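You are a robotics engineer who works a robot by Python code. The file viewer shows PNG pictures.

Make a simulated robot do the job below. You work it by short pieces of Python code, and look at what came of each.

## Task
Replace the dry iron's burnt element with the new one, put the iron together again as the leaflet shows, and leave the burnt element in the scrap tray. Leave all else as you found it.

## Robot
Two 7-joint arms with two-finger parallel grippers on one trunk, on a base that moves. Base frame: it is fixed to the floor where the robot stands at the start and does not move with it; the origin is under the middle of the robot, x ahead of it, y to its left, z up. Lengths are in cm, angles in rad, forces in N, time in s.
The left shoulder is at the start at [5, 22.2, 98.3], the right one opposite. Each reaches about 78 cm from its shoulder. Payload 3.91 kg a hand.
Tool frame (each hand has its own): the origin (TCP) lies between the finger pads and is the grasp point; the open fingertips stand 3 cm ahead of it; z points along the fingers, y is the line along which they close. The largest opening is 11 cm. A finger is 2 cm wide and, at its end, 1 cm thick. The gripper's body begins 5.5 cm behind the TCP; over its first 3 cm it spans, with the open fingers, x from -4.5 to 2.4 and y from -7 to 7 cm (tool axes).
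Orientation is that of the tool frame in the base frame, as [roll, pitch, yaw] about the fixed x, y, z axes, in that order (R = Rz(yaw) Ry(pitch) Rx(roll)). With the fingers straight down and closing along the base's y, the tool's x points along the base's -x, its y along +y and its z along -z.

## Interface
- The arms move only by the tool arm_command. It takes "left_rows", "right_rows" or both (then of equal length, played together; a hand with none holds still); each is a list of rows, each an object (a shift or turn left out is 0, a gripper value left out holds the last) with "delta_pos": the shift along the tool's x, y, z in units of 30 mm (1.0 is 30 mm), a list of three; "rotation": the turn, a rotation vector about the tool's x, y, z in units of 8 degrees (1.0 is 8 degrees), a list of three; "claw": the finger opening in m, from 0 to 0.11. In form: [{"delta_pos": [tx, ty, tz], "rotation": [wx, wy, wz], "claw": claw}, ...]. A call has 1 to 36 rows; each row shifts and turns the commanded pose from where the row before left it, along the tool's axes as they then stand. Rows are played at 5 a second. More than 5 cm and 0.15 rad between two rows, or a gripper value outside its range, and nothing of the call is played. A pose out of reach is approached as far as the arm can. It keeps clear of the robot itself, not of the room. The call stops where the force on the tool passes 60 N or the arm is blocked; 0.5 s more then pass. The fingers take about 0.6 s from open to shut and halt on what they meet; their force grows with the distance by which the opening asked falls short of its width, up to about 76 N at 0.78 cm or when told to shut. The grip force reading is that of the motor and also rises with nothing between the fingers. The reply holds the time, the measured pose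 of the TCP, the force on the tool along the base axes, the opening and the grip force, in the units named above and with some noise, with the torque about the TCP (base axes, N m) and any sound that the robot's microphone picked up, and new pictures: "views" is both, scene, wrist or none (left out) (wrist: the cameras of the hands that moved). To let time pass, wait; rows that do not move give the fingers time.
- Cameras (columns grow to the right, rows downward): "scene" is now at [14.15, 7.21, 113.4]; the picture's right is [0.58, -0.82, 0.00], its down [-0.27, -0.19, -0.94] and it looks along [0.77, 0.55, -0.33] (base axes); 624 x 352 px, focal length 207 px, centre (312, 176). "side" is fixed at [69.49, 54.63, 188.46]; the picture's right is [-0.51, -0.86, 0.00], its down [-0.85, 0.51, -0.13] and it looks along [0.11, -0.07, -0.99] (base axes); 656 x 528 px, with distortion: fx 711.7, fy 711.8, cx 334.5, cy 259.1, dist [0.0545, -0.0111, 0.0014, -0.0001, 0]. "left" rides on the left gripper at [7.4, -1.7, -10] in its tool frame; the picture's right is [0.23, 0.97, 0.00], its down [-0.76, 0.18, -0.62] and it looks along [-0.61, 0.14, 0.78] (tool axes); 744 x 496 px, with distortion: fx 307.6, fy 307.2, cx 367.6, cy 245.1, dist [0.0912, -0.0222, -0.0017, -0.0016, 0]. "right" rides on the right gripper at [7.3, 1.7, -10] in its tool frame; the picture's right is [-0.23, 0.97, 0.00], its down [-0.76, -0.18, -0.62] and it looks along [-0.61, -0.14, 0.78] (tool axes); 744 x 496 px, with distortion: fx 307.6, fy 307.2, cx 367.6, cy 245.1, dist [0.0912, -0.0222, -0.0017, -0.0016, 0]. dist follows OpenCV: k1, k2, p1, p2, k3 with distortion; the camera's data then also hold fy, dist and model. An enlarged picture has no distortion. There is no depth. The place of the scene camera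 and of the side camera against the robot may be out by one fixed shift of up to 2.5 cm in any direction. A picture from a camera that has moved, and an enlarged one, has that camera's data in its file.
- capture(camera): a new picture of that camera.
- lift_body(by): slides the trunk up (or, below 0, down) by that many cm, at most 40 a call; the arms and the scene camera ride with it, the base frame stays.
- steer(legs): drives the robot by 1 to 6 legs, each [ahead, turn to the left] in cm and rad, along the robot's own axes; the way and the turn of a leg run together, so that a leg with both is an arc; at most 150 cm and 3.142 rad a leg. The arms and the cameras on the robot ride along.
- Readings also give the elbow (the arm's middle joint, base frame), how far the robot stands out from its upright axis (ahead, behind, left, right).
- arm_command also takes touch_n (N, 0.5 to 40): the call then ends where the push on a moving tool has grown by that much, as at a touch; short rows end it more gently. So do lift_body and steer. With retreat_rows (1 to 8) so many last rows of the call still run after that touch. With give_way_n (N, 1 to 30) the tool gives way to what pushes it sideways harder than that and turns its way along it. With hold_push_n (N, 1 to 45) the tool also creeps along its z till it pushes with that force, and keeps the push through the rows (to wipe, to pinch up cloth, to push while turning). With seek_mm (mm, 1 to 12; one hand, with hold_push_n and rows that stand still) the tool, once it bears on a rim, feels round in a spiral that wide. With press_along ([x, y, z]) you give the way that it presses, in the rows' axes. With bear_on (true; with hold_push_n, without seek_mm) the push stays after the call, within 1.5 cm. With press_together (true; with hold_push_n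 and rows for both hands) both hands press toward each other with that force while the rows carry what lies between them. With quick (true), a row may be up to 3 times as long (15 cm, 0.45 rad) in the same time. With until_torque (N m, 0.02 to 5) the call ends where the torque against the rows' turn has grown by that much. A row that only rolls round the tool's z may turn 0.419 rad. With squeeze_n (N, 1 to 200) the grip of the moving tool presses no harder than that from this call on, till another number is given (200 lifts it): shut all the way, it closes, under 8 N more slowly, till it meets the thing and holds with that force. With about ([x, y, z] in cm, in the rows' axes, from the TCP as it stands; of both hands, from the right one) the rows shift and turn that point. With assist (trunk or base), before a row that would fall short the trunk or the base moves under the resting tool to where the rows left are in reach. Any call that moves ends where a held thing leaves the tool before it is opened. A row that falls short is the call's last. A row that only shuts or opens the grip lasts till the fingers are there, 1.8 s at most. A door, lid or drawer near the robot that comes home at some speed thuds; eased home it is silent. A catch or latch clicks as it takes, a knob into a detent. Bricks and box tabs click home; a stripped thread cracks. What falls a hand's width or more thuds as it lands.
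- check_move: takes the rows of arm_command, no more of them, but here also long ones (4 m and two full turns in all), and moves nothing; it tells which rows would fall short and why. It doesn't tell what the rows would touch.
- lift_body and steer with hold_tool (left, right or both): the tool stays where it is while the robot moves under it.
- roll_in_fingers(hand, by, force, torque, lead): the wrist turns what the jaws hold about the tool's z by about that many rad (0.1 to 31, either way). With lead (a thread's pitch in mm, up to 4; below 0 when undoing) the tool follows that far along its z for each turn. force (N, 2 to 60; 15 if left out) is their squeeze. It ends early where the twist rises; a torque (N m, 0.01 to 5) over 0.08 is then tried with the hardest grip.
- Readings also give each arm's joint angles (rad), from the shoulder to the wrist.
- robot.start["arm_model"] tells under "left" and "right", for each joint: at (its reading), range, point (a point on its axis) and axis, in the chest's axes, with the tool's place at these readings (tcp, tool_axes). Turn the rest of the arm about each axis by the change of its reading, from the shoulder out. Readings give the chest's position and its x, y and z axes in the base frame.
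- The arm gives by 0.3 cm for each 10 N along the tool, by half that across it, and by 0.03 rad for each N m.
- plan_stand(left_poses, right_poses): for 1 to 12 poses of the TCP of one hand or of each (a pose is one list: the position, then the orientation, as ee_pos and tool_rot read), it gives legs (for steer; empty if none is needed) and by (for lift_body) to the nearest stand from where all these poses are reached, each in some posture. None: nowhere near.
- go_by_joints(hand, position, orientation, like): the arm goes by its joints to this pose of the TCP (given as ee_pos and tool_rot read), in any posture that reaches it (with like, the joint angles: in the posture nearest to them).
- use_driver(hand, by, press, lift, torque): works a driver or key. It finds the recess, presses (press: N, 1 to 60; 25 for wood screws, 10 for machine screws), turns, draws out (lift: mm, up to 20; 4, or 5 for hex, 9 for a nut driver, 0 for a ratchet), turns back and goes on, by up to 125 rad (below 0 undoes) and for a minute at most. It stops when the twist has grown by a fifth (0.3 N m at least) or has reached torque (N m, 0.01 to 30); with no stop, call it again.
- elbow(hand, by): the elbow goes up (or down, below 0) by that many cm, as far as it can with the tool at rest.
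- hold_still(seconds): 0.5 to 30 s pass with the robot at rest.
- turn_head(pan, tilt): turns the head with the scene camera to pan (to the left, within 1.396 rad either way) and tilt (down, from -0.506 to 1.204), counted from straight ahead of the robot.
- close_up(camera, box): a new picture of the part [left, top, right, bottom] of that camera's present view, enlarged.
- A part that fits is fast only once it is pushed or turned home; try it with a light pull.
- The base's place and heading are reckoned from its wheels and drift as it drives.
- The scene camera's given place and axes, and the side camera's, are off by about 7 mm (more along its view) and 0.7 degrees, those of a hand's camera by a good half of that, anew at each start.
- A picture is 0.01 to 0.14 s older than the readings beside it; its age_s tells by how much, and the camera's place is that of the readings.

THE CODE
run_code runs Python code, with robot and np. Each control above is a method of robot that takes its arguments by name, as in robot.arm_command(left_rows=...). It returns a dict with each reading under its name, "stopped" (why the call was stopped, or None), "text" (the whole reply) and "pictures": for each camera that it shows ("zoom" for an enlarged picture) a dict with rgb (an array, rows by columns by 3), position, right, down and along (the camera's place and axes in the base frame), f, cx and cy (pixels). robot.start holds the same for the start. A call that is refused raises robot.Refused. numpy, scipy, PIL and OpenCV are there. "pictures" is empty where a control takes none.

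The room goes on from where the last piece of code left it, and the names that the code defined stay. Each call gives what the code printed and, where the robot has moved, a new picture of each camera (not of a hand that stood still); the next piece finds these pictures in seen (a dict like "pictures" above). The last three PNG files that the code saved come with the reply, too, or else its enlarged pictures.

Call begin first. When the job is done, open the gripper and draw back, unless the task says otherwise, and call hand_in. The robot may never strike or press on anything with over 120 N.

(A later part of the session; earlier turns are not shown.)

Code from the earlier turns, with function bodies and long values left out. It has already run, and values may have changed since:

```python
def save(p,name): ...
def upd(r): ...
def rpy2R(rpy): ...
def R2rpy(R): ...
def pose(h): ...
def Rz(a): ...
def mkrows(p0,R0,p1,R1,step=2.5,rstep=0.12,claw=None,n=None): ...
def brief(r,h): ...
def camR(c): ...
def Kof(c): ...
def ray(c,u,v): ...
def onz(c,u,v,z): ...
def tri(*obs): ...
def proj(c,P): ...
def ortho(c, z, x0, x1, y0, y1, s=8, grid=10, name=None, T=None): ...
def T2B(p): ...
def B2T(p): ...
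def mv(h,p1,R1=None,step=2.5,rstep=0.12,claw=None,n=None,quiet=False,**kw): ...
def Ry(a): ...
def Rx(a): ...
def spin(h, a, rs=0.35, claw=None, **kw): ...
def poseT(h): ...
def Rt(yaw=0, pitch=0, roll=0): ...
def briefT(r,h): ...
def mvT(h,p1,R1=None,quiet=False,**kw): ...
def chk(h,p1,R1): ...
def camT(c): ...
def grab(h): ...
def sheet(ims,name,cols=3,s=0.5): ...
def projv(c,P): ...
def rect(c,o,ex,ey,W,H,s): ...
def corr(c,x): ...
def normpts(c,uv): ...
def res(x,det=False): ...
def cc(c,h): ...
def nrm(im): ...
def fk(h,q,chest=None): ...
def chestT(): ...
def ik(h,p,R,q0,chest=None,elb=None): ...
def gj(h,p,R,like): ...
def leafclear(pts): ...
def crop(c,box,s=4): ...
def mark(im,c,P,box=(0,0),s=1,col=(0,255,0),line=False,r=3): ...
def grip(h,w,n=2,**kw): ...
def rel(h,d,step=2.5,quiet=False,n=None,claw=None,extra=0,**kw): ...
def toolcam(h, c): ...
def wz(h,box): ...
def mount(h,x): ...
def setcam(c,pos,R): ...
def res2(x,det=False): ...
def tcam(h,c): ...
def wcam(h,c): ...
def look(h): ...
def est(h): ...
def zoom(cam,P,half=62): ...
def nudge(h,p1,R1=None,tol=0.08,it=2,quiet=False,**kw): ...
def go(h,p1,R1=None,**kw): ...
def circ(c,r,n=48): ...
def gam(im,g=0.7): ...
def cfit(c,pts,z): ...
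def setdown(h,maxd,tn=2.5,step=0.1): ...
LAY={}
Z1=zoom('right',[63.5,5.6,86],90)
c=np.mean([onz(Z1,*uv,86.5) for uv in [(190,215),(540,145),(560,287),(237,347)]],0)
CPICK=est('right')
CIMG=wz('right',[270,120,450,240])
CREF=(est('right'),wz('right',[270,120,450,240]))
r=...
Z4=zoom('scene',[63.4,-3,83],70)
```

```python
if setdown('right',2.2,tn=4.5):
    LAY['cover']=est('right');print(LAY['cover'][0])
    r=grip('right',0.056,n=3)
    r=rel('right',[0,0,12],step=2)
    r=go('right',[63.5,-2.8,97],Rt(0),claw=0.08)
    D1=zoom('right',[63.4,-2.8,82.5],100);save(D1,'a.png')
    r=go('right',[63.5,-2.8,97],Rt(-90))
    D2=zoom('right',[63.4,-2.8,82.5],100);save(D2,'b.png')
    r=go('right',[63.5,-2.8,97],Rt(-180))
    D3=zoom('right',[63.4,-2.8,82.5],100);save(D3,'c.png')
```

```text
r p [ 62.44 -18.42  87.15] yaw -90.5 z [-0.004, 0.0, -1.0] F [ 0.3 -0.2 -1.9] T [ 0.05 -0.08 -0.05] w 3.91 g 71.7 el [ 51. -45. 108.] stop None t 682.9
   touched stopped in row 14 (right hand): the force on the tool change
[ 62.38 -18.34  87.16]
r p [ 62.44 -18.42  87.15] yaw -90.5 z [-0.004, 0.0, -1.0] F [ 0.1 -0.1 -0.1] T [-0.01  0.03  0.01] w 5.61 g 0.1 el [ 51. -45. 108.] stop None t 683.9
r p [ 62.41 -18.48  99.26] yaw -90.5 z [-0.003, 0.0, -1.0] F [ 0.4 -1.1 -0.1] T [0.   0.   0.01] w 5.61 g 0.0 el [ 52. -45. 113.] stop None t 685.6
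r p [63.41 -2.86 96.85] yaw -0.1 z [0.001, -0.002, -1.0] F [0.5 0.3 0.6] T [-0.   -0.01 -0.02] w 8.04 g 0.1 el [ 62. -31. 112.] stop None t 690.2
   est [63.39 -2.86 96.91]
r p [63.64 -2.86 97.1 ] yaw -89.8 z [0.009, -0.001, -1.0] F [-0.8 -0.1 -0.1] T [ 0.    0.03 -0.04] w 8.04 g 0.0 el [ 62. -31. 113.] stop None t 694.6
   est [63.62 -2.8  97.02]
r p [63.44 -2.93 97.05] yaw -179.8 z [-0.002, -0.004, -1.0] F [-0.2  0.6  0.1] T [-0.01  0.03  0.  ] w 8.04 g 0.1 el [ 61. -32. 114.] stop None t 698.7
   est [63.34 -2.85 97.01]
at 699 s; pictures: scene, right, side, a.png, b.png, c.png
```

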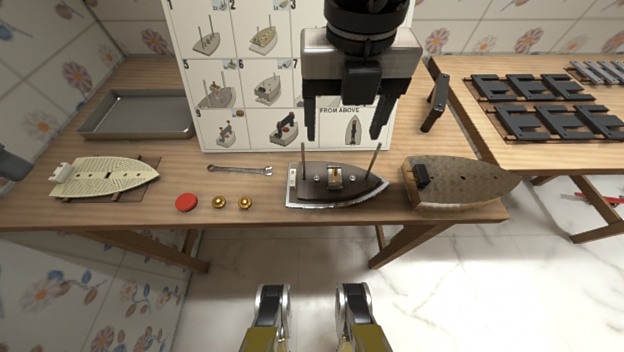

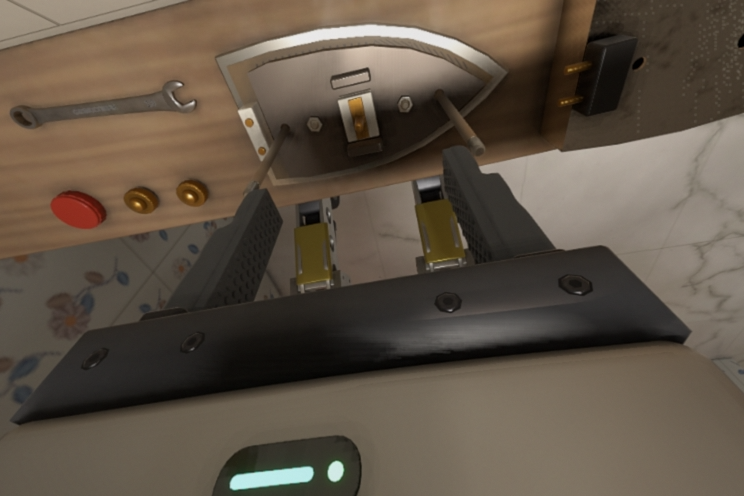

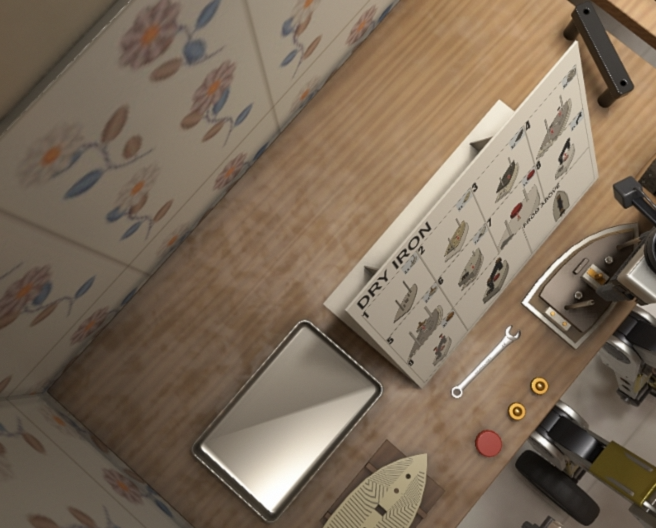

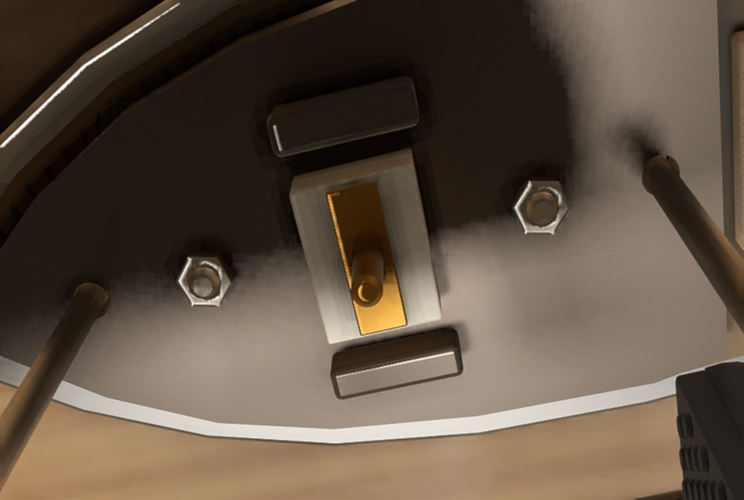

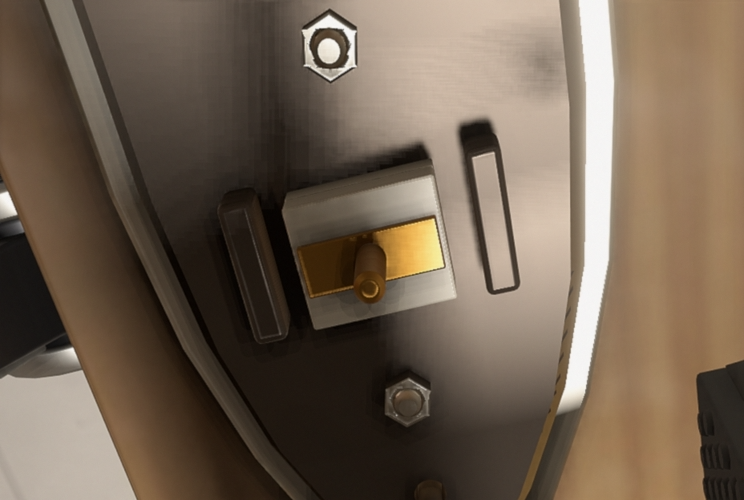

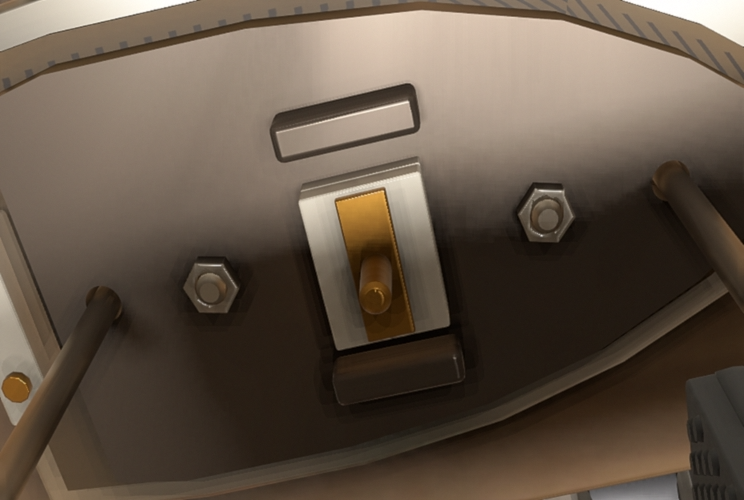

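```python
def T3(name,a,b,c):
    obs=[(Z,*uv) for Z,uv in ((D1,a),(D2,b),(D3,c)) if uv is not None]
    P,e=tri(*obs);print(name,P,e);return P
NF=T3('nutF top',(204,281),(408,401),(547,213))
NR=T3('nutR top',(541,207),(330,46),(211,286))
SF=T3('studF',(202,287),(407,404),(547,218))
SR=T3('studR',(543,213),(329,50),(209,292))
SP=T3('spindle',(366,293),(369,288),(375,298))
T3('th near-front',(290,193),(314,330),(451,327))
T3('th near-rear',(416,165),(283,209),(336,349))
T3('th far-front',(328,344),(456,297),(420,172))
T3('th far-rear',(441,319),(434,174),(299,200))
T3('rib far front top',(338,398),(519,292),(416,102))
T3('rib far rear top',(463,374),(499,150),(272,134))
T3('holeF',(91,300),(429,494),(672,180))
T3('holeR',(661,173),None,(103,304))
```

```text
nutF top [63.3  -6.3  82.54] [0.02, 0.11, 0.11]
nutR top [63.45  0.68 82.55] [0.04, 0.12, 0.12]
studF [63.3  -6.27 82.86] [0.06, 0.13, 0.11]
studR [63.45  0.67 82.95] [0.04, 0.12, 0.12]
spindle [63.36 -2.83 85.43] [0.04, 0.11, 0.11]
th near-front [61.85 -3.99 83.49] [0.03, 0.12, 0.14]
th near-rear [61.93 -1.59 83.48] [0.04, 0.1, 0.13]
th far-front [64.82 -4.02 83.45] [0.04, 0.13, 0.12]
th far-rear [64.86 -1.67 83.45] [0.03, 0.13, 0.13]
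rib far front top [66.01 -4.18 83.45] [0.02, 0.15, 0.16]
rib far rear top [66.09 -1.5  83.49] [0.01, 0.15, 0.15]
holeF [63.23 -8.84 82.14] [0.03, 0.11, 0.11]
holeR [63.45  3.02 82.33] [0.03, 0.03]
at 699 s; pictures: none, as the robot has not moved
```

```python
r=mvT('right',[62,-14,101],Rt(-180))
r=spin('right',-np.radians(180));
r=mvT('right',[58,-30,102],Rt(0))
r=mvT('left',[60,15,102],Rt(-60),claw=0.02)
r=go('left',[63.36,-2.83,97],Rt(-91))
r=go('left',[63.36,-2.83,89.3],Rt(-91),step=1.0,touch_n=4)
Z1=zoom('left',[63.36,-2.83,84],70);save(Z1,'a.png')
```

```text
r p [ 61.97 -13.78 101.04] yaw 179.9 z [0.003, -0.001, -1.0] F [ 0.1 -0.1  0.5] T [-0.04  0.01 -0.01] w 8.04 g 0.0 el [ 55. -41. 115.] stop None t 700.2
r p [ 57.92 -29.97 101.96] yaw -0.1 z [0.003, 0.001, -1.0] F [0.3 0.1 0.4] T [-0.03 -0.04  0.01] w 8.04 g 0.1 el [ 39. -50. 112.] stop None t 704.6
l p [ 59.91  15.04 101.99] yaw -60.1 z [0.001, 0.0, -1.0] F [ 0.5  0.  -0.8] T [ 0.03 -0.   -0.01] w 1.95 g 0.0 el [ 55.  43. 120.] stop None t 706.9
l p [63.25 -2.79 97.07] yaw -90.9 z [0.002, 0.004, -1.0] F [-0.6 -0.4 -0.7] T [0.02 0.02 0.01] w 1.95 g 0.1 el [ 63.  26. 119.] stop None t 709.5
   est [63.32 -2.89 97.04]
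l p [63.27 -2.73 89.38] yaw -91.1 z [-0.001, -0.001, -1.0] F [ 0.  -0.2  0.1] T [-0.   -0.01  0.02] w 1.95 g 0.1 el [ 64.  25. 115.] stop None t 713.5
   est [63.35 -2.82 89.35]
at 714 s; pictures: scene, right, left, side, a.png
```

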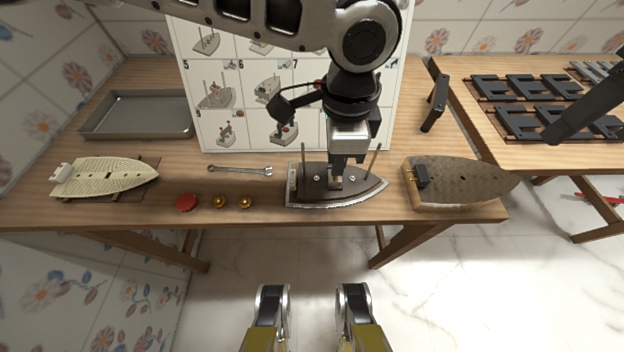

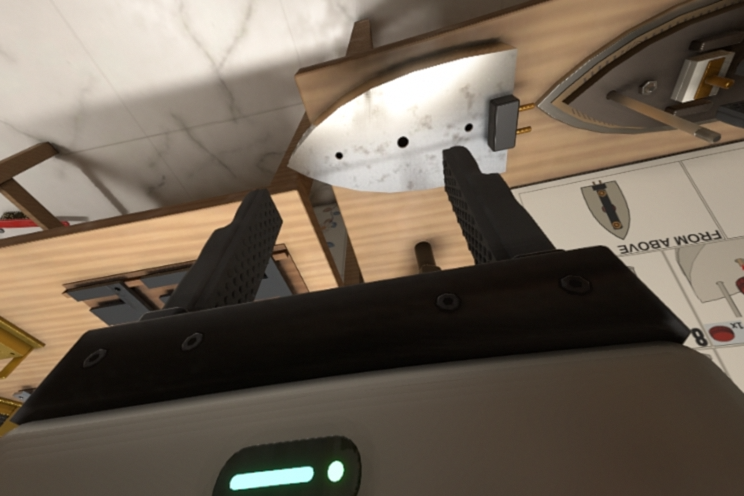

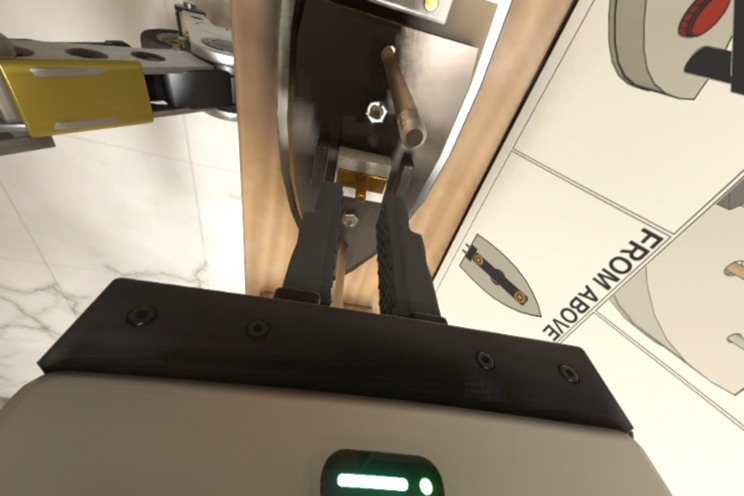

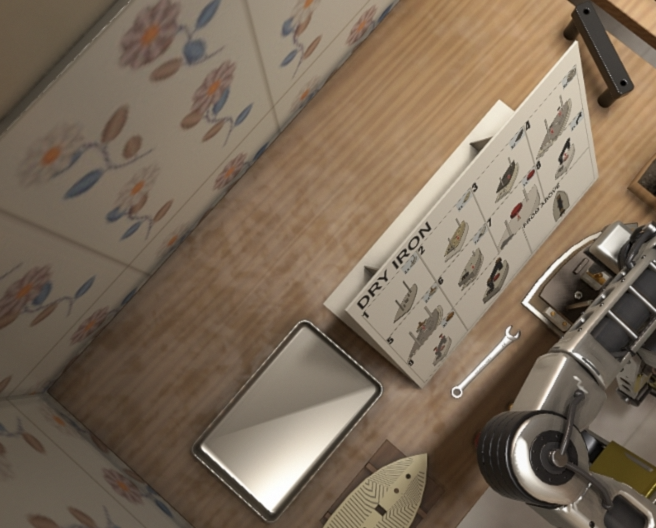

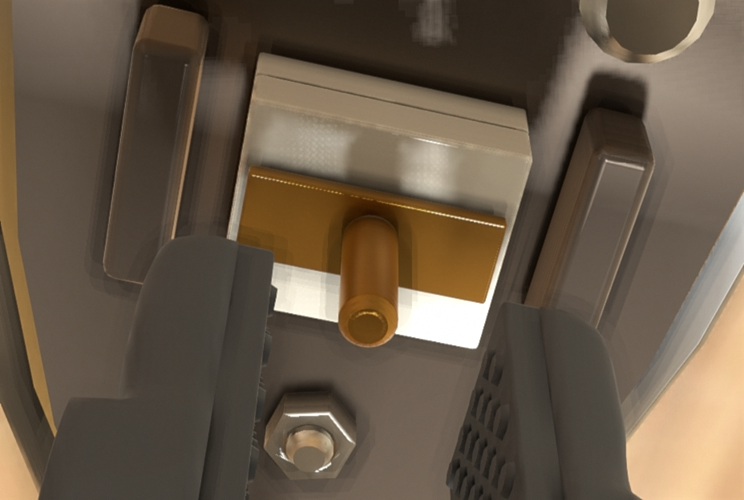

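```python
c=onz(Z1,367,326,85.45);print(c,Z1['tool'][0])
r=rel('left',[c[0]-Z1['tool'][0][0],c[1]-Z1['tool'][0][1],86.8-Z1['tool'][0][2]],step=0.4,touch_n=4)
r=grip('left',0.011);r=grip('left',0.0,n=1,squeeze_n=10);r=grip('left',0.0,n=2,squeeze_n=50)
TPICK=est('left');print(TPICK[0]);TIMG=wz('left',[290,140,430,234]);save(TIMG,'a.png')
for i in range(10):
    r=rel('left',[0,0,-0.12],n=1,extra=2)
    if r['left_force'][2]>26 or 'heard' in r['text']: break
```

```text
[63.36 -2.93 85.45] [63.35 -2.82 89.35]
l p [63.24 -2.88 86.68] yaw -91.1 z [-0.001, 0.0, -1.0] F [ 0.2 -0.4  0.5] T [-0.03 -0.04  0.  ] w 1.95 g 0.0 el [ 64.  25. 113.] stop None t 715.3
l p [63.24 -2.88 86.68] yaw -91.1 z [-0.001, -0.001, -1.0] F [0.4 0.6 0.8] T [ 0.01 -0.   -0.03] w 1.05 g 0.0 el [ 64.  25. 113.] stop None t 716.1
l p [63.33 -2.89 86.74] yaw -91.1 z [0.002, -0.0, -1.0] F [ 2.6 -0.3  0. ] T [ 0.01  0.04 -0.03] w 0.43 g 65.1 el [ 64.  25. 113.] stop None t 716.8
   >> heard: snap
l p [63.34 -2.89 86.74] yaw -91.1 z [-0.001, 0.0, -1.0] F [ 3.1 -0.5 -0.8] T [-0.02 -0.02 -0.02] w 0.41 g 47.4 el [ 64.  25. 113.] stop None t 717.5
[63.43 -2.97 86.76]
l p [63.34 -2.89 86.74] yaw -91.1 z [-0.001, 0.0, -1.0] F [ 2.3 -0.1  1.3] T [ 0.03 -0.08 -0.02] w 0.41 g 47.3 el [ 64.  25. 113.] stop None t 718.2
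l p [63.34 -2.9  86.74] yaw -91.1 z [0.002, -0.0, -1.0] F [2.8 1.1 5.8] T [ 0.07 -0.02 -0.03] w 0.41 g 47.6 el [ 64.  25. 113.] stop None t 718.9
l p [63.33 -2.89 86.74] yaw -91.1 z [0.002, -0.0, -1.0] F [3.1 1.4 5.8] T [ 0.07 -0.03  0.  ] w 0.41 g 47.8 el [ 64.  25. 114.] stop None t 719.6
l p [63.33 -2.89 86.74] yaw -91.1 z [0.002, -0.0, -1.0] F [1.1 1.1 8.8] T [0.12 0.   0.04] w 0.41 g 47.4 el [ 64.  25. 114.] stop None t 720.3
l p [63.33 -2.89 86.73] yaw -91.1 z [0.002, -0.0, -1.0] F [ 1.6  2.2 13.4] T [ 0.08  0.02 -0.01] w 0.41 g 47.2 el [ 64.  25. 114.] stop None t 721.0
l p [63.33 -2.89 86.73] yaw -91.1 z [0.004, -0.0, -1.0] F [ 2.5  3.9 16.8] T [ 0.15 -0.01  0.03] w 0.41 g 48.0 el [ 64.  25. 114.] stop None t 721.7
l p [63.33 -2.89 86.73] yaw -91.1 z [0.004, -0.0, -1.0] F [ 1.2  2.9 17.5] T [0.12 0.03 0.04] w 0.41 g 47.5 el [ 64.  25. 113.] stop None t 722.4
l p [63.33 -2.89 86.73] yaw -91.1 z [0.004, -0.0, -1.0] F [ 1.2  3.1 20.2] T [0.17 0.06 0.01] w 0.41 g 48.0 el [ 64.  25. 113.] stop None t 723.1
l p [63.32 -2.9  86.73] yaw -91.1 z [0.004, -0.0, -1.0] F [ 0.   3.9 24.7] T [ 0.19  0.02 -0.03] w 0.41 g 47.3 el [ 64.  25. 113.] stop None t 723.8
l p [63.32 -2.9  86.73] yaw -91.1 z [0.006, -0.0, -1.0] F [ 2.2  5.4 27.5] T [ 0.17  0.06 -0.02] w 0.41 g 47.6 el [ 64.  25. 113.] stop None t 724.5
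at 725 s; pictures: scene, left, side, a.png
```

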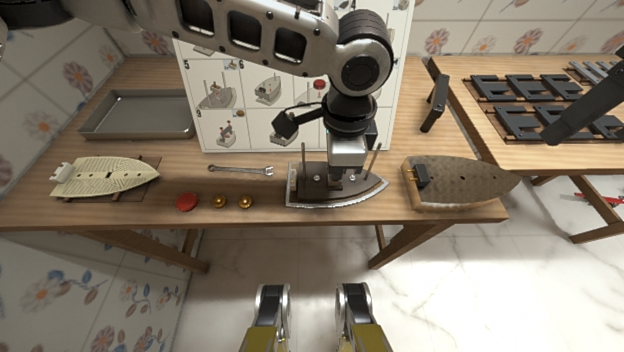

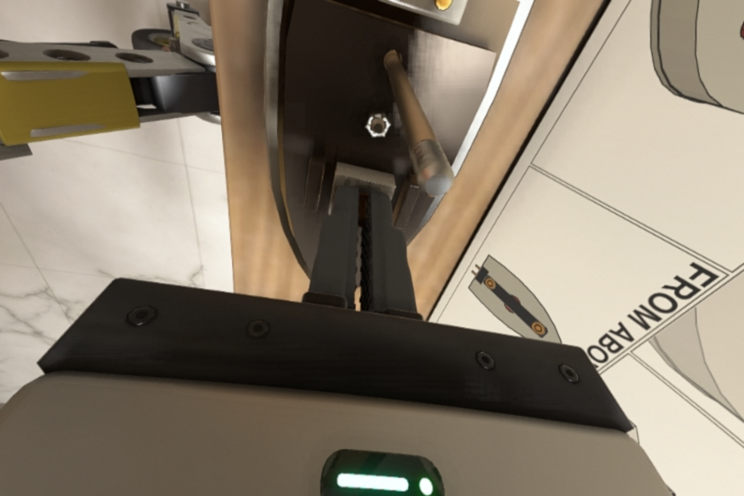

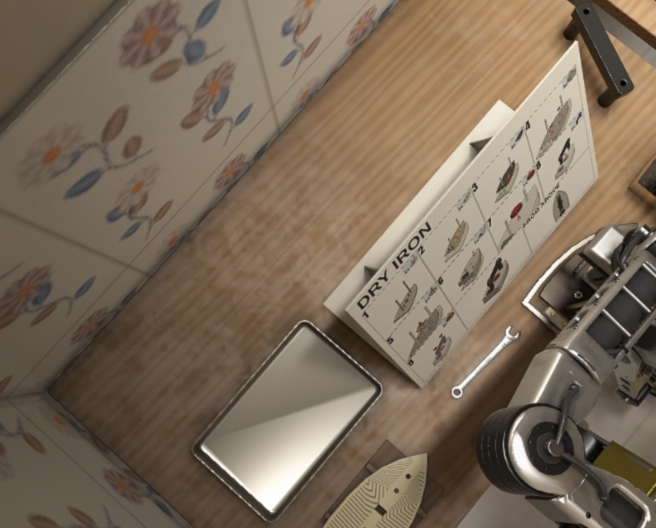

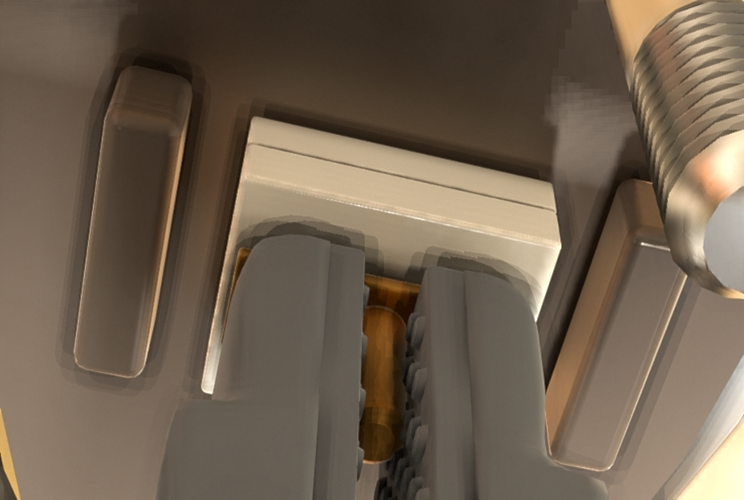

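```python
r=rel('left',[0.03,0.03,1.0],n=5,extra=2)
for i in range(14):
    r=rel('left',[0,0,0.1],n=1,extra=2)
    if r['left_force'][2]<-17 or poseT('left')[0][2]>87.3: break
Z4=zoom('scene',[63.4,-3,83],52);save(Z4,'b.png')
```

```text
l p [63.32 -2.9  86.73] yaw -91.1 z [0.003, -0.0, -1.0] F [3.1 0.8 3.6] T [ 0.06 -0.08  0.  ] w 0.41 g 47.7 el [ 64.  25. 114.] stop None t 726.0
l p [63.32 -2.9  86.73] yaw -91.1 z [0.003, -0.0, -1.0] F [2.  0.8 1.2] T [ 0.06 -0.08 -0.03] w 0.41 g 47.2 el [ 64.  25. 114.] stop None t 726.7
l p [63.33 -2.89 86.73] yaw -91.1 z [0.003, -0.002, -1.0] F [ 2.3 -2.6  0. ] T [ 0.03 -0.05  0.02] w 0.41 g 47.7 el [ 64.  25. 114.] stop None t 727.4
l p [63.33 -2.89 86.73] yaw -91.1 z [0.001, -0.001, -1.0] F [ 3.2 -3.3 -3.9] T [-0.03 -0.06 -0.01] w 0.41 g 47.5 el [ 64.  25. 114.] stop None t 728.1
l p [63.3  -2.87 86.74] yaw -91.1 z [0.001, -0.001, -1.0] F [ 3.5 -2.8 -7. ] T [-0.02 -0.11  0.03] w 0.41 g 47.6 el [ 64.  25. 113.] stop None t 728.8
l p [63.3  -2.87 86.74] yaw -91.1 z [0.001, -0.001, -1.0] F [ 2.7 -2.7 -5.8] T [-0.08 -0.08 -0.02] w 0.41 g 47.6 el [ 64.  25. 113.] stop None t 729.5
l p [63.31 -2.85 86.74] yaw -91.1 z [-0.001, -0.001, -1.0] F [ 2.4 -3.  -8.5] T [-0.04 -0.07 -0.04] w 0.41 g 47.4 el [ 64.  25. 113.] stop None t 730.2
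l p [63.31 -2.83 87.28] yaw -91.1 z [-0.001, -0.001, -1.0] F [-0.3  0.1  0.2] T [-0.01 -0.01 -0.02] w 0.41 g 47.1 el [ 64.  25. 114.] stop None t 730.9
   >> heard: pop
l p [63.44 -2.86 87.37] yaw -91.1 z [-0.001, 0.001, -1.0] F [ 0.5 -1.   0. ] T [ 0.   -0.02  0.  ] w 0.41 g 47.9 el [ 64.  25. 114.] stop None t 731.6
at 732 s; pictures: scene, left, side, b.png
```

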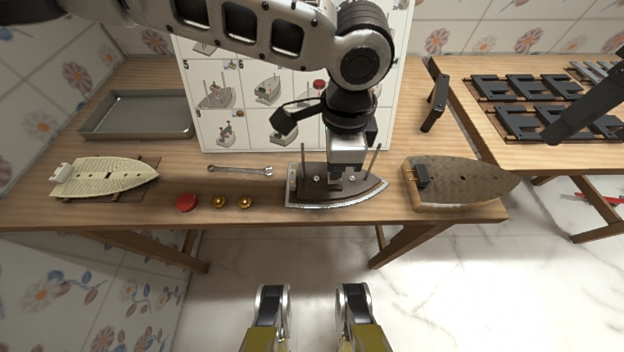

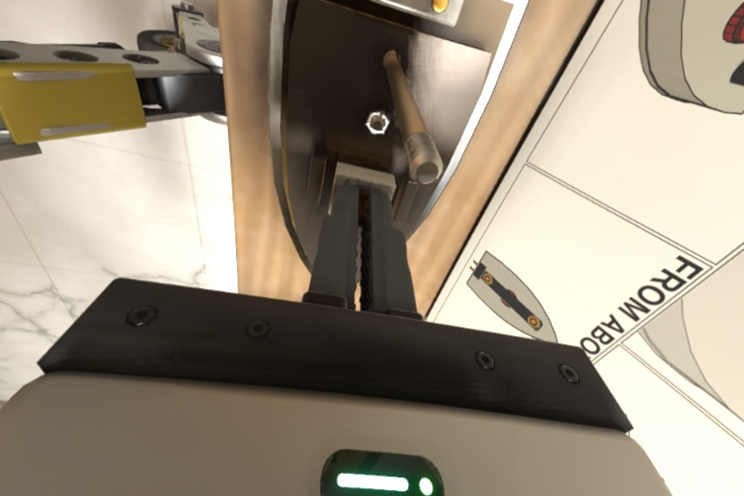

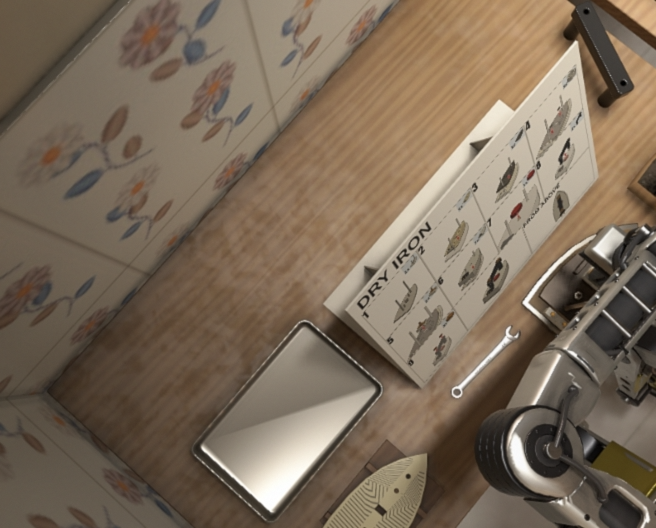

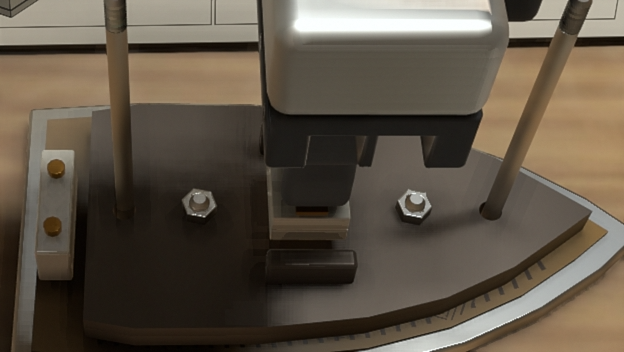

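```python
r=rel('left',[0,0,3],step=0.6)
r=rel('left',[0,0,9],step=1.5)
r=mvT('left',[58.8,30.6,97],Rt(-91))
r=go('left',[58.8,30.6,85.8],Rt(-91))
if setdown('left',1.8):
    LAY['thermo']=est('left');print(LAY['thermo'][0])
    r=grip('left',0.02,n=3)
    r=rel('left',[0,0,13],step=2)
    r=mvT('left',[55,33,101],Rt(-30))
Z4=zoom('scene',[63.4,-3,83],60);save(Z4,'b.png')
```

```text
l p [63.49 -2.86 90.47] yaw -91.1 z [-0.001, 0.001, -1.0] F [-0.1  0.1  0.4] T [-0.03  0.01 -0.03] w 0.41 g 48.1 el [ 64.  25. 116.] stop None t 733.0
l p [63.49 -2.64 99.51] yaw -91.1 z [-0.001, 0.001, -1.0] F [0.4 0.3 0.6] T [0.03 0.02 0.01] w 0.41 g 47.8 el [ 62.  26. 120.] stop None t 734.6
l p [58.68 30.8  97.01] yaw -91.1 z [-0.001, -0.003, -1.0] F [ 0.6  0.4 -0.1] T [-0.03  0.03 -0.01] w 0.41 g 47.9 el [ 41.  53. 112.] stop None t 737.8
l p [58.82 30.74 85.91] yaw -91.2 z [-0.002, 0.0, -1.0] F [-0.1 -0.3  0.5] T [-0.03 -0.01 -0.05] w 0.41 g 47.1 el [ 41.  52. 111.] stop None t 740.3
   est [58.87 30.65 85.87]
l p [58.68 30.68 84.61] yaw -91.2 z [-0.002, 0.0, -1.0] F [ 0.8 -0.7  0.1] T [-0.04  0.   -0.01] w 0.41 g 47.8 el [ 41.  53. 111.] stop None t 744.1
   touched stopped in row 14 (left hand): the force on the tool changed
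[58.69 30.57 84.58]
l p [58.68 30.68 84.6 ] yaw -91.2 z [-0.002, 0.0, -1.0] F [ 0.9  1.3 -0.4] T [ 0.02 -0.03  0.02] w 2.02 g 0.2 el [ 41.  53. 111.] stop None t 745.0
l p [58.58 30.69 97.66] yaw -91.2 z [0.001, -0.0, -1.0] F [ 0.   0.1 -0.1] T [ 0.02 -0.02  0.  ] w 2.02 g 0.1 el [ 41.  53. 113.] stop None t 746.8
l p [ 55.2   33.12 100.91] yaw -29.5 z [0.001, -0.001, -1.0] F [ 0.4  0.1 -0.5] T [-0.03 -0.01  0.01] w 2.02 g 0.1 el [ 37.  53. 112.] stop None t 749.0
at 749 s; pictures: scene, left, side, b.png
```

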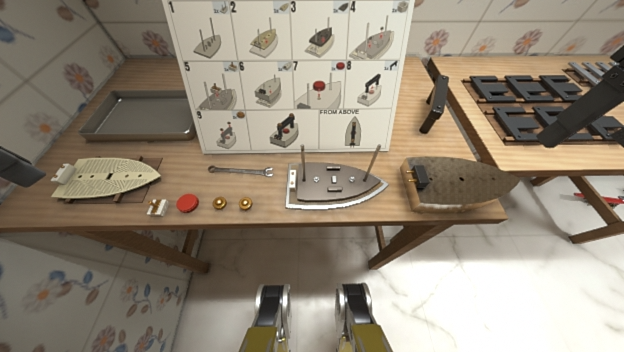

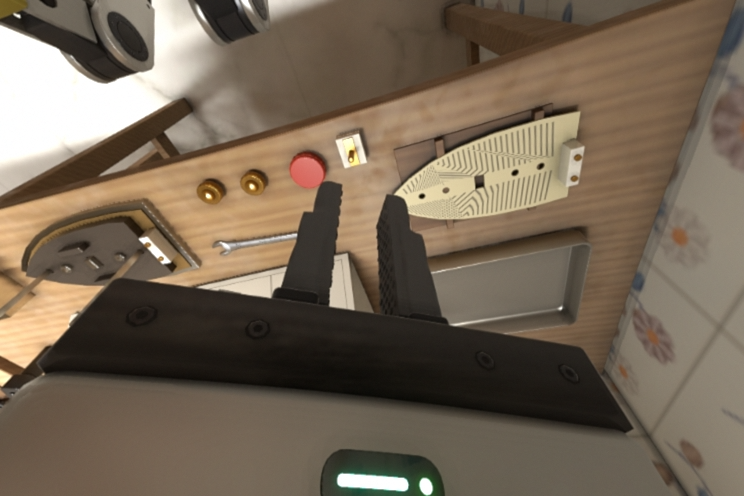

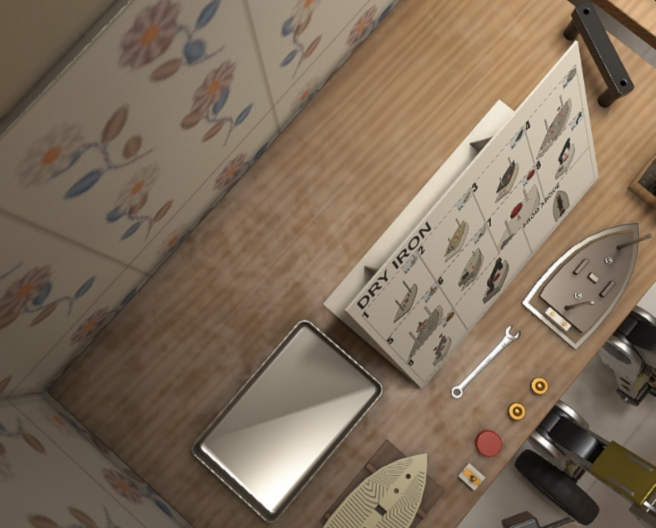

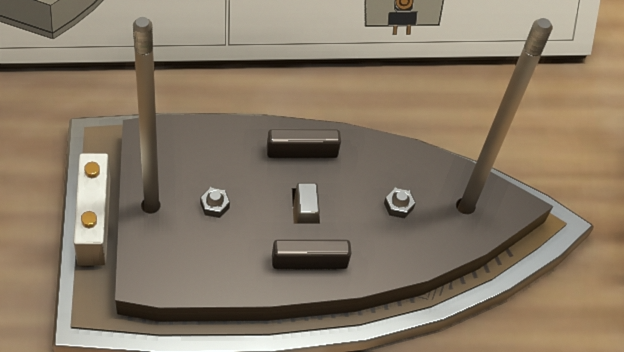

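```python
ZP=82.1
POSTS=[np.array([63.45,3.08]),np.array([63.25,-8.87])]
def hexang(c,pts,z):
    P=np.array([onz(c,u,v,z) for u,v in pts]);m=P.mean(0);d=P-m
    a=np.angle(np.exp(6j*np.arctan2(d[:,1],d[:,0])).sum())/6
    return m,np.degrees(a),np.linalg.norm(d,axis=1).mean()
print('rear',hexang(D2,[(330,9),(358,27),(357,65),(330,82),(302,64),(302,28)],82.55))
print('front',hexang(D2,[(407,372),(430,385),(431,413),(408,428),(385,414),(385,387)],82.55))
def boxes(w):
    B=[([-2.4,-7,-14],[2.4,7,-5.5]),([-4.5,-2.6,-14],[-2.4,2.6,-5.5]),([5,-4.5,-16],[12,4.5,-8.3])]
    for s_ in (1,-1):
        for z0,z1,t,xw in [(1.3,3,1.0,1.0),(-2,1.3,1.55,1.05),(-5.5,-2,2.2,1.3)]:
            a,b=sorted([s_*w/2,s_*(w/2+t)]);B.append(([-xw,a,z0],[xw,b,z1]))
    return B
def clear(p,R,w,posts=None):
    out=[]
    for q in (posts or POSTS):
        P=(np.c_[np.tile(q,(60,1)),np.linspace(81,92.3,60)]-p)@R
        ds=[np.linalg.norm(np.maximum(0,np.maximum(np.array(a)-P,P-np.array(b))),axis=1).min()-0.3 for a,b in boxes(w)]
        out.append((round(min(ds),2),int(np.argmin(ds))))
    return out
TILT=15
def nutpose(c,yaw,zb,off=0.5,gap=0.08,tilt=None):
    R=Rt(yaw,-(tilt or TILT));xh=Rt(yaw)[:,0]
    corner=np.array([c[0],c[1],zb+gap])-off*xh
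    return corner-R@np.array([-1,0,3.]),R
for ph in [-45,-30,0,30,45]:
    print(ph,clear(*nutpose(NR,-91+ph,ZP),1.6))
r=mvT('right',[62,-10,101],Rt(-91),claw=0.018)
p,R=nutpose(NR,-91,ZP)
r=go('right',p+[0,0,12.5],R)
r=go('right',p+[0,0,1.5],R,step=1.0,touch_n=3)
Z1=zoom('right',NR,62);save(Z1,'a.png')
Z4=zoom('scene',[63.4,-1,87],60);save(Z4,'b.png')
```

```text
rear (array([63.53,  0.77, 82.55]), np.float64(15.587788977458715), np.float64(0.5883782032952735))
front (array([63.37, -6.18, 82.55]), np.float64(18.269852944892776), np.float64(0.6126171328441973))
-45 [(np.float64(-0.06), 6), (np.float64(1.74), 0)]
-30 [(np.float64(0.33), 6), (np.float64(2.26), 1)]
0 [(np.float64(0.93), 6), (np.float64(2.32), 1)]
30 [(np.float64(0.37), 3), (np.float64(2.3), 1)]
45 [(np.float64(-0.0), 3), (np.float64(1.7), 0)]
r p [ 61.9  -10.11 100.95] yaw -91.2 z [0.003, -0.004, -1.0] F [ 0.6 -0.6 -0.1] T [0.01 0.01 0.  ] w 1.85 g 0.2 el [ 58. -38. 115.] stop None t 752.2
r p [63.6   0.4  97.98] yaw -90.6 z [0.006, 0.258, -0.966] F [ 0.1 -0.4  0.8] T [-0.03 -0.02  0.01] w 1.85 g 0.0 el [ 61. -33. 111.] stop None t 754.8
   est [63.56  0.46 97.96]
r p [63.47  0.33 86.74] yaw -91.0 z [0.006, 0.258, -0.966] F [0.4 0.1 0. ] T [ 0.01 -0.   -0.02] w 1.85 g 0.2 el [ 61. -33. 106.] stop None t 760.7
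   est [63.49  0.23 86.75]
at 761 s; pictures: scene, right, side, a.png, b.png
```

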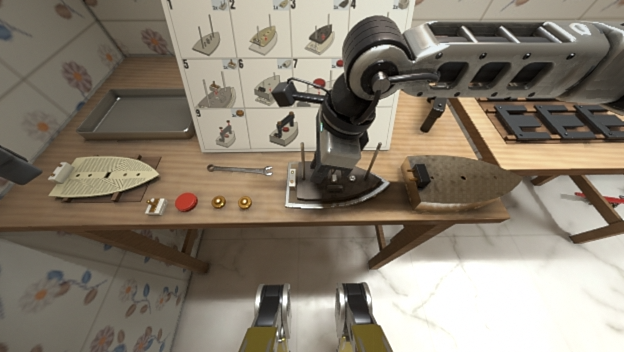

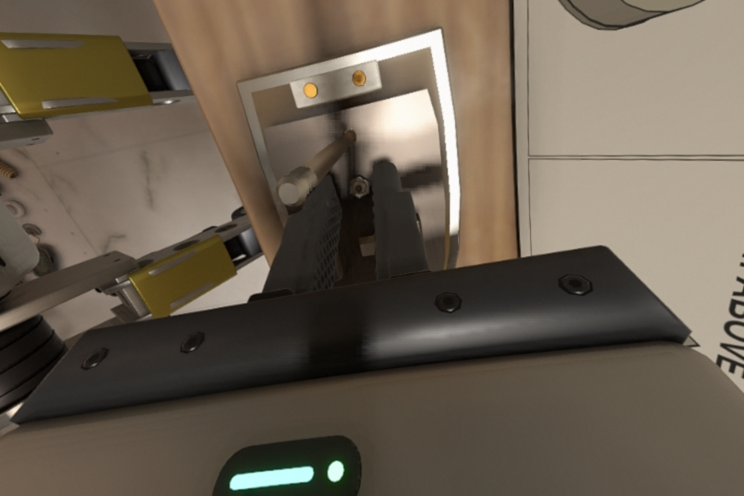

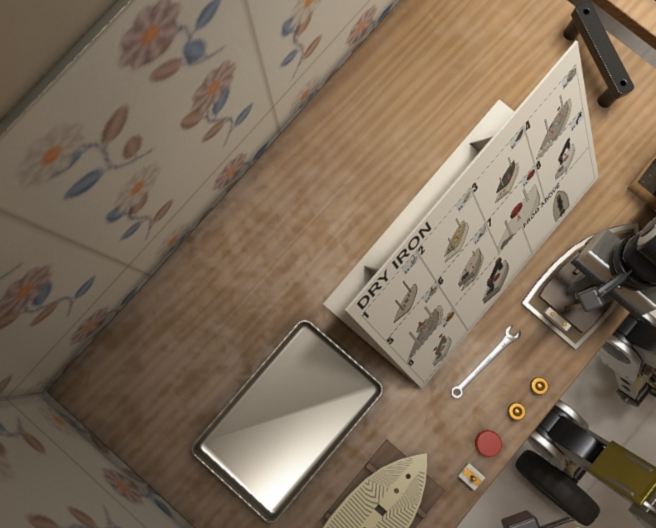

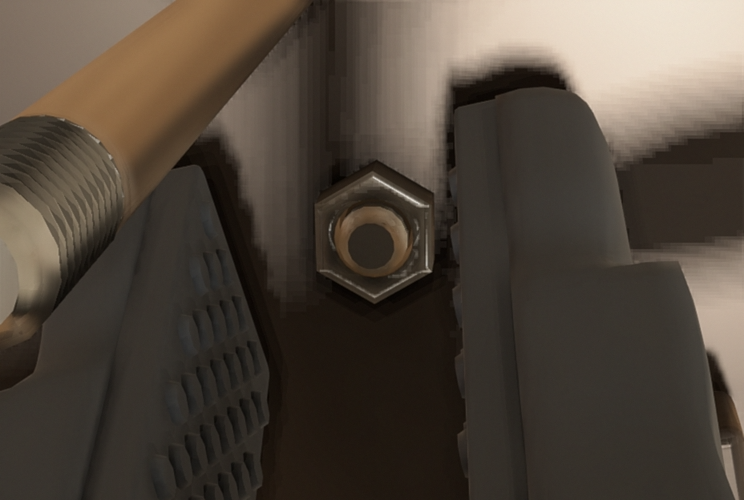

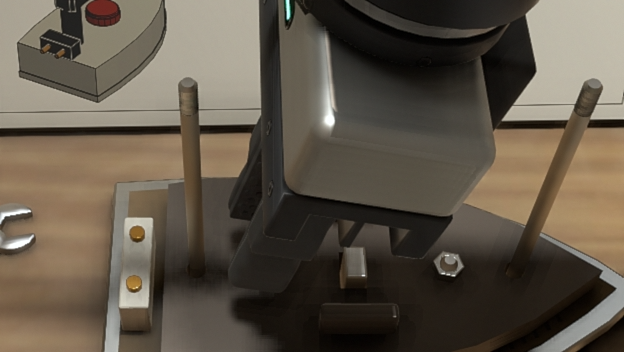

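```python
m,a,rr=hexang(Z1,[(374,168),(433,203),(433,272),(374,305),(315,272),(315,204)],82.58);print(m,a,rr)
def about_rows(h,ang,n=None,dz=0.0):
    p,R=poseT(h)
    if n is None: n=max(1,int(np.ceil(abs(np.radians(ang))/0.13)))
    up=R.T@np.array([0,0,1.])
    return [{'rotation':list(map(float,up*ang/n/8)),'delta_pos':list(map(float,up*dz/n/3))} for _ in range(n)]
def turn(h,q,ang,n=None,dz=0.0,extra=0,quiet=False,pre=[],post=[],**kw):
    r=upd(robot.arm_command(**{h+'_rows':pre+about_rows(h,ang,n,dz)+[{}]*extra+post},about=list(map(float,q)),**kw))
    if not quiet: briefT(r,h)
    return r
p,R=nutpose(m,a+30-90-60,ZP)
r=go('right',p+[0,0,0.7],R,step=0.4,rstep=0.06)
setdown('right',1.0,tn=2.5,step=0.07);print(est('right')[0],p)
Z1=zoom('right',NR,62);save(Z1,'a.png')
```

```text
[63.5   0.76 82.58] 16.428313378886536 0.5884215720421111
r p [63.37  0.48 86.08] yaw -103.5 z [0.058, 0.251, -0.966] F [ 0.7 -0.   0. ] T [-0.   -0.04 -0.02] w 1.85 g 0.2 el [ 61. -33. 105.] stop None t 762.8
   est [63.33  0.52 86.03]
r p [63.33  0.47 85.33] yaw -103.5 z [0.058, 0.251, -0.966] F [ 0.3 -0.2  0.4] T [0.03 0.02 0.02] w 1.85 g 0.1 el [ 61. -33. 104.] stop None t 766.7
   touched stopped in row 14 (right hand): the force on the tool change
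[63.32  0.45 85.37] [63.43  0.46 85.34]
at 767 s; pictures: scene, right, side, a.png
```

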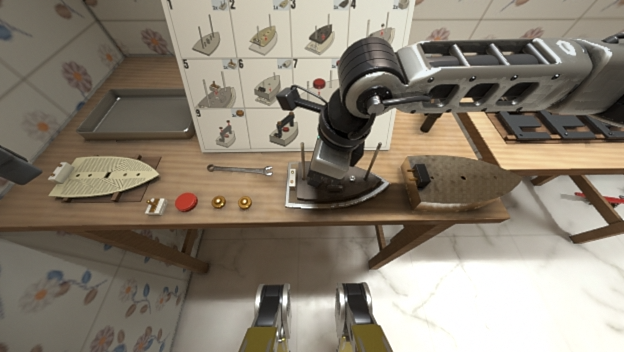

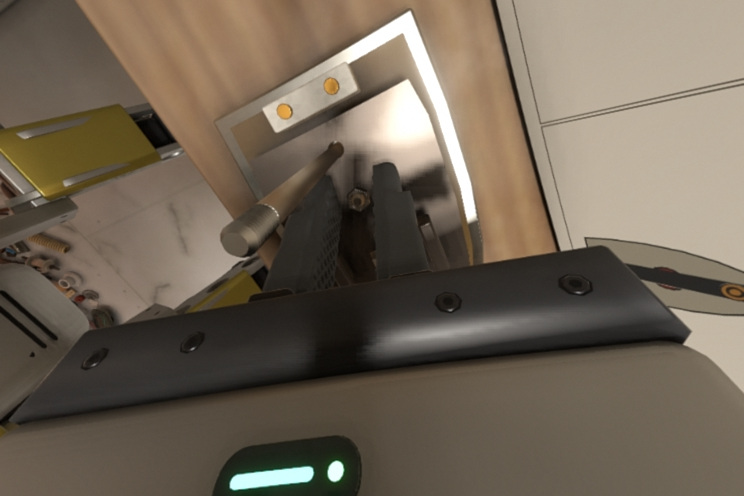

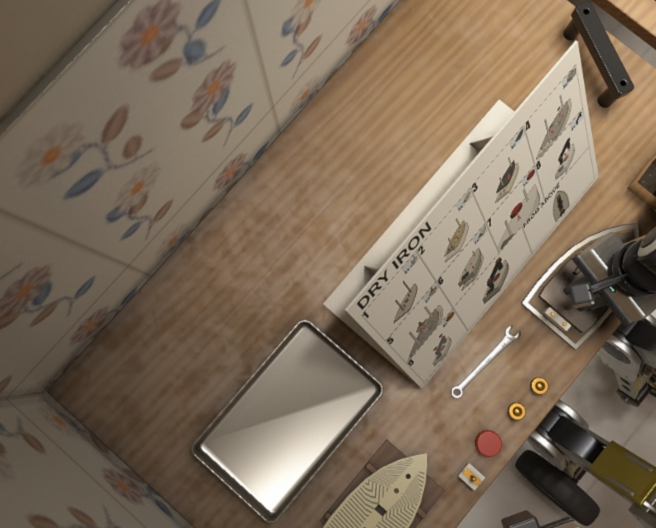

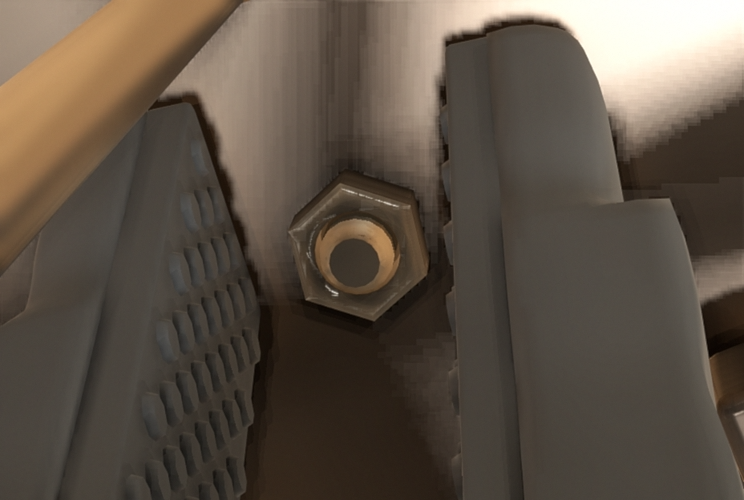

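```python
p,R=Z1['tool'];corner=p+R@np.array([-1,0,3.]);print(corner)
m,a,rr=hexang(Z1,[(343,180),(415,196),(429,270),(373,320),(304,299),(288,231)],corner[2]+0.5);print(m,a,rr)
Q=R.T@(m-p);print(Q)
pt,_=nutpose(m,-103.5,corner[2]);print(pt-p)
r=rel('right',pt-p,n=1,extra=2)
Q=nutpose(m,-103.5,corner[2])[1].T@(m-pt);print(Q)
r=grip('right',0.0,n=1,squeeze_n=15);r=grip('right',0.0,n=2,squeeze_n=200)
Z1=zoom('right',NR,62);save(Z1,'a.png')
for i in range(6):
    r=turn('right',Q,1.5,n=1,extra=1)
    if abs(r['right_torque'][2])>0.6: break
Z2=zoom('right',NR,62);save(Z2,'b.png')
```

```text
[63.27  0.26 82.21]
[63.39  0.74 82.71] 17.0421493785833 0.5871606181272128
[-0.39  0.    2.65]
[-0.01 -0.    0.08]
r p [63.42  0.42 85.38] yaw -103.5 z [0.058, 0.251, -0.966] F [ 0.2 -1.1 -0.2] T [-0.01 -0.01  0.  ] w 1.85 g 0.0 el [ 61. -33. 104.] stop None t 767.3
[-0.41 -0.    2.72]
r p [63.4   0.42 85.39] yaw -103.9 z [0.058, 0.25, -0.966] F [ 0.3 -0.2  0.1] T [0.07 0.02 0.03] w 0.87 g 45.1 el [ 61. -33. 105.] stop None t 768.3
r p [63.4   0.42 85.39] yaw -103.7 z [0.058, 0.251, -0.966] F [-0.3  0.1  0.4] T [0.06 0.08 0.05] w 0.87 g 45.0 el [ 60. -33. 104.] stop None t 768.8
r p [63.41  0.42 85.39] yaw -102.4 z [0.052, 0.252, -0.966] F [-1.2  0.9  0.1] T [-0.01  0.03 -0.03] w 0.87 g 45.0 el [ 60. -33. 105.] stop None t 769.3
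r p [63.41  0.42 85.39] yaw -100.8 z [0.045, 0.252, -0.967] F [-0.6 -0.3 -0.2] T [-0.06 -0.03  0.  ] w 0.87 g 45.1 el [ 61. -33. 105.] stop None t 769.8
r p [63.42  0.42 85.39] yaw -99.3 z [0.037, 0.254, -0.966] F [-1.2  0.1  0.2] T [ 0.04 -0.06  0.01] w 0.87 g 45.0 el [ 61. -33. 105.] stop None t 770.3
r p [63.42  0.42 85.39] yaw -97.8 z [0.035, 0.256, -0.966] F [-2.1 -0.3  3. ] T [-0.06 -0.06  0.02] w 0.87 g 44.7 el [ 61. -33. 105.] stop None t 770.8
r p [63.44  0.41 85.39] yaw -96.4 z [0.024, 0.257, -0.966] F [-2.7 -0.6  1.3] T [0.02 0.14 0.03] w 0.87 g 44.6 el [ 61. -33. 105.] stop None t 771.3
r p [63.43  0.41 85.38] yaw -94.8 z [0.023, 0.258, -0.966] F [-0.7  0.9  2.3] T [ 0.01 -0.03  0.02] w 0.87 g 44.9 el [ 61. -33. 105.] stop None t 771.8
at 772 s; pictures: scene, right, side, a.png, b.png
```

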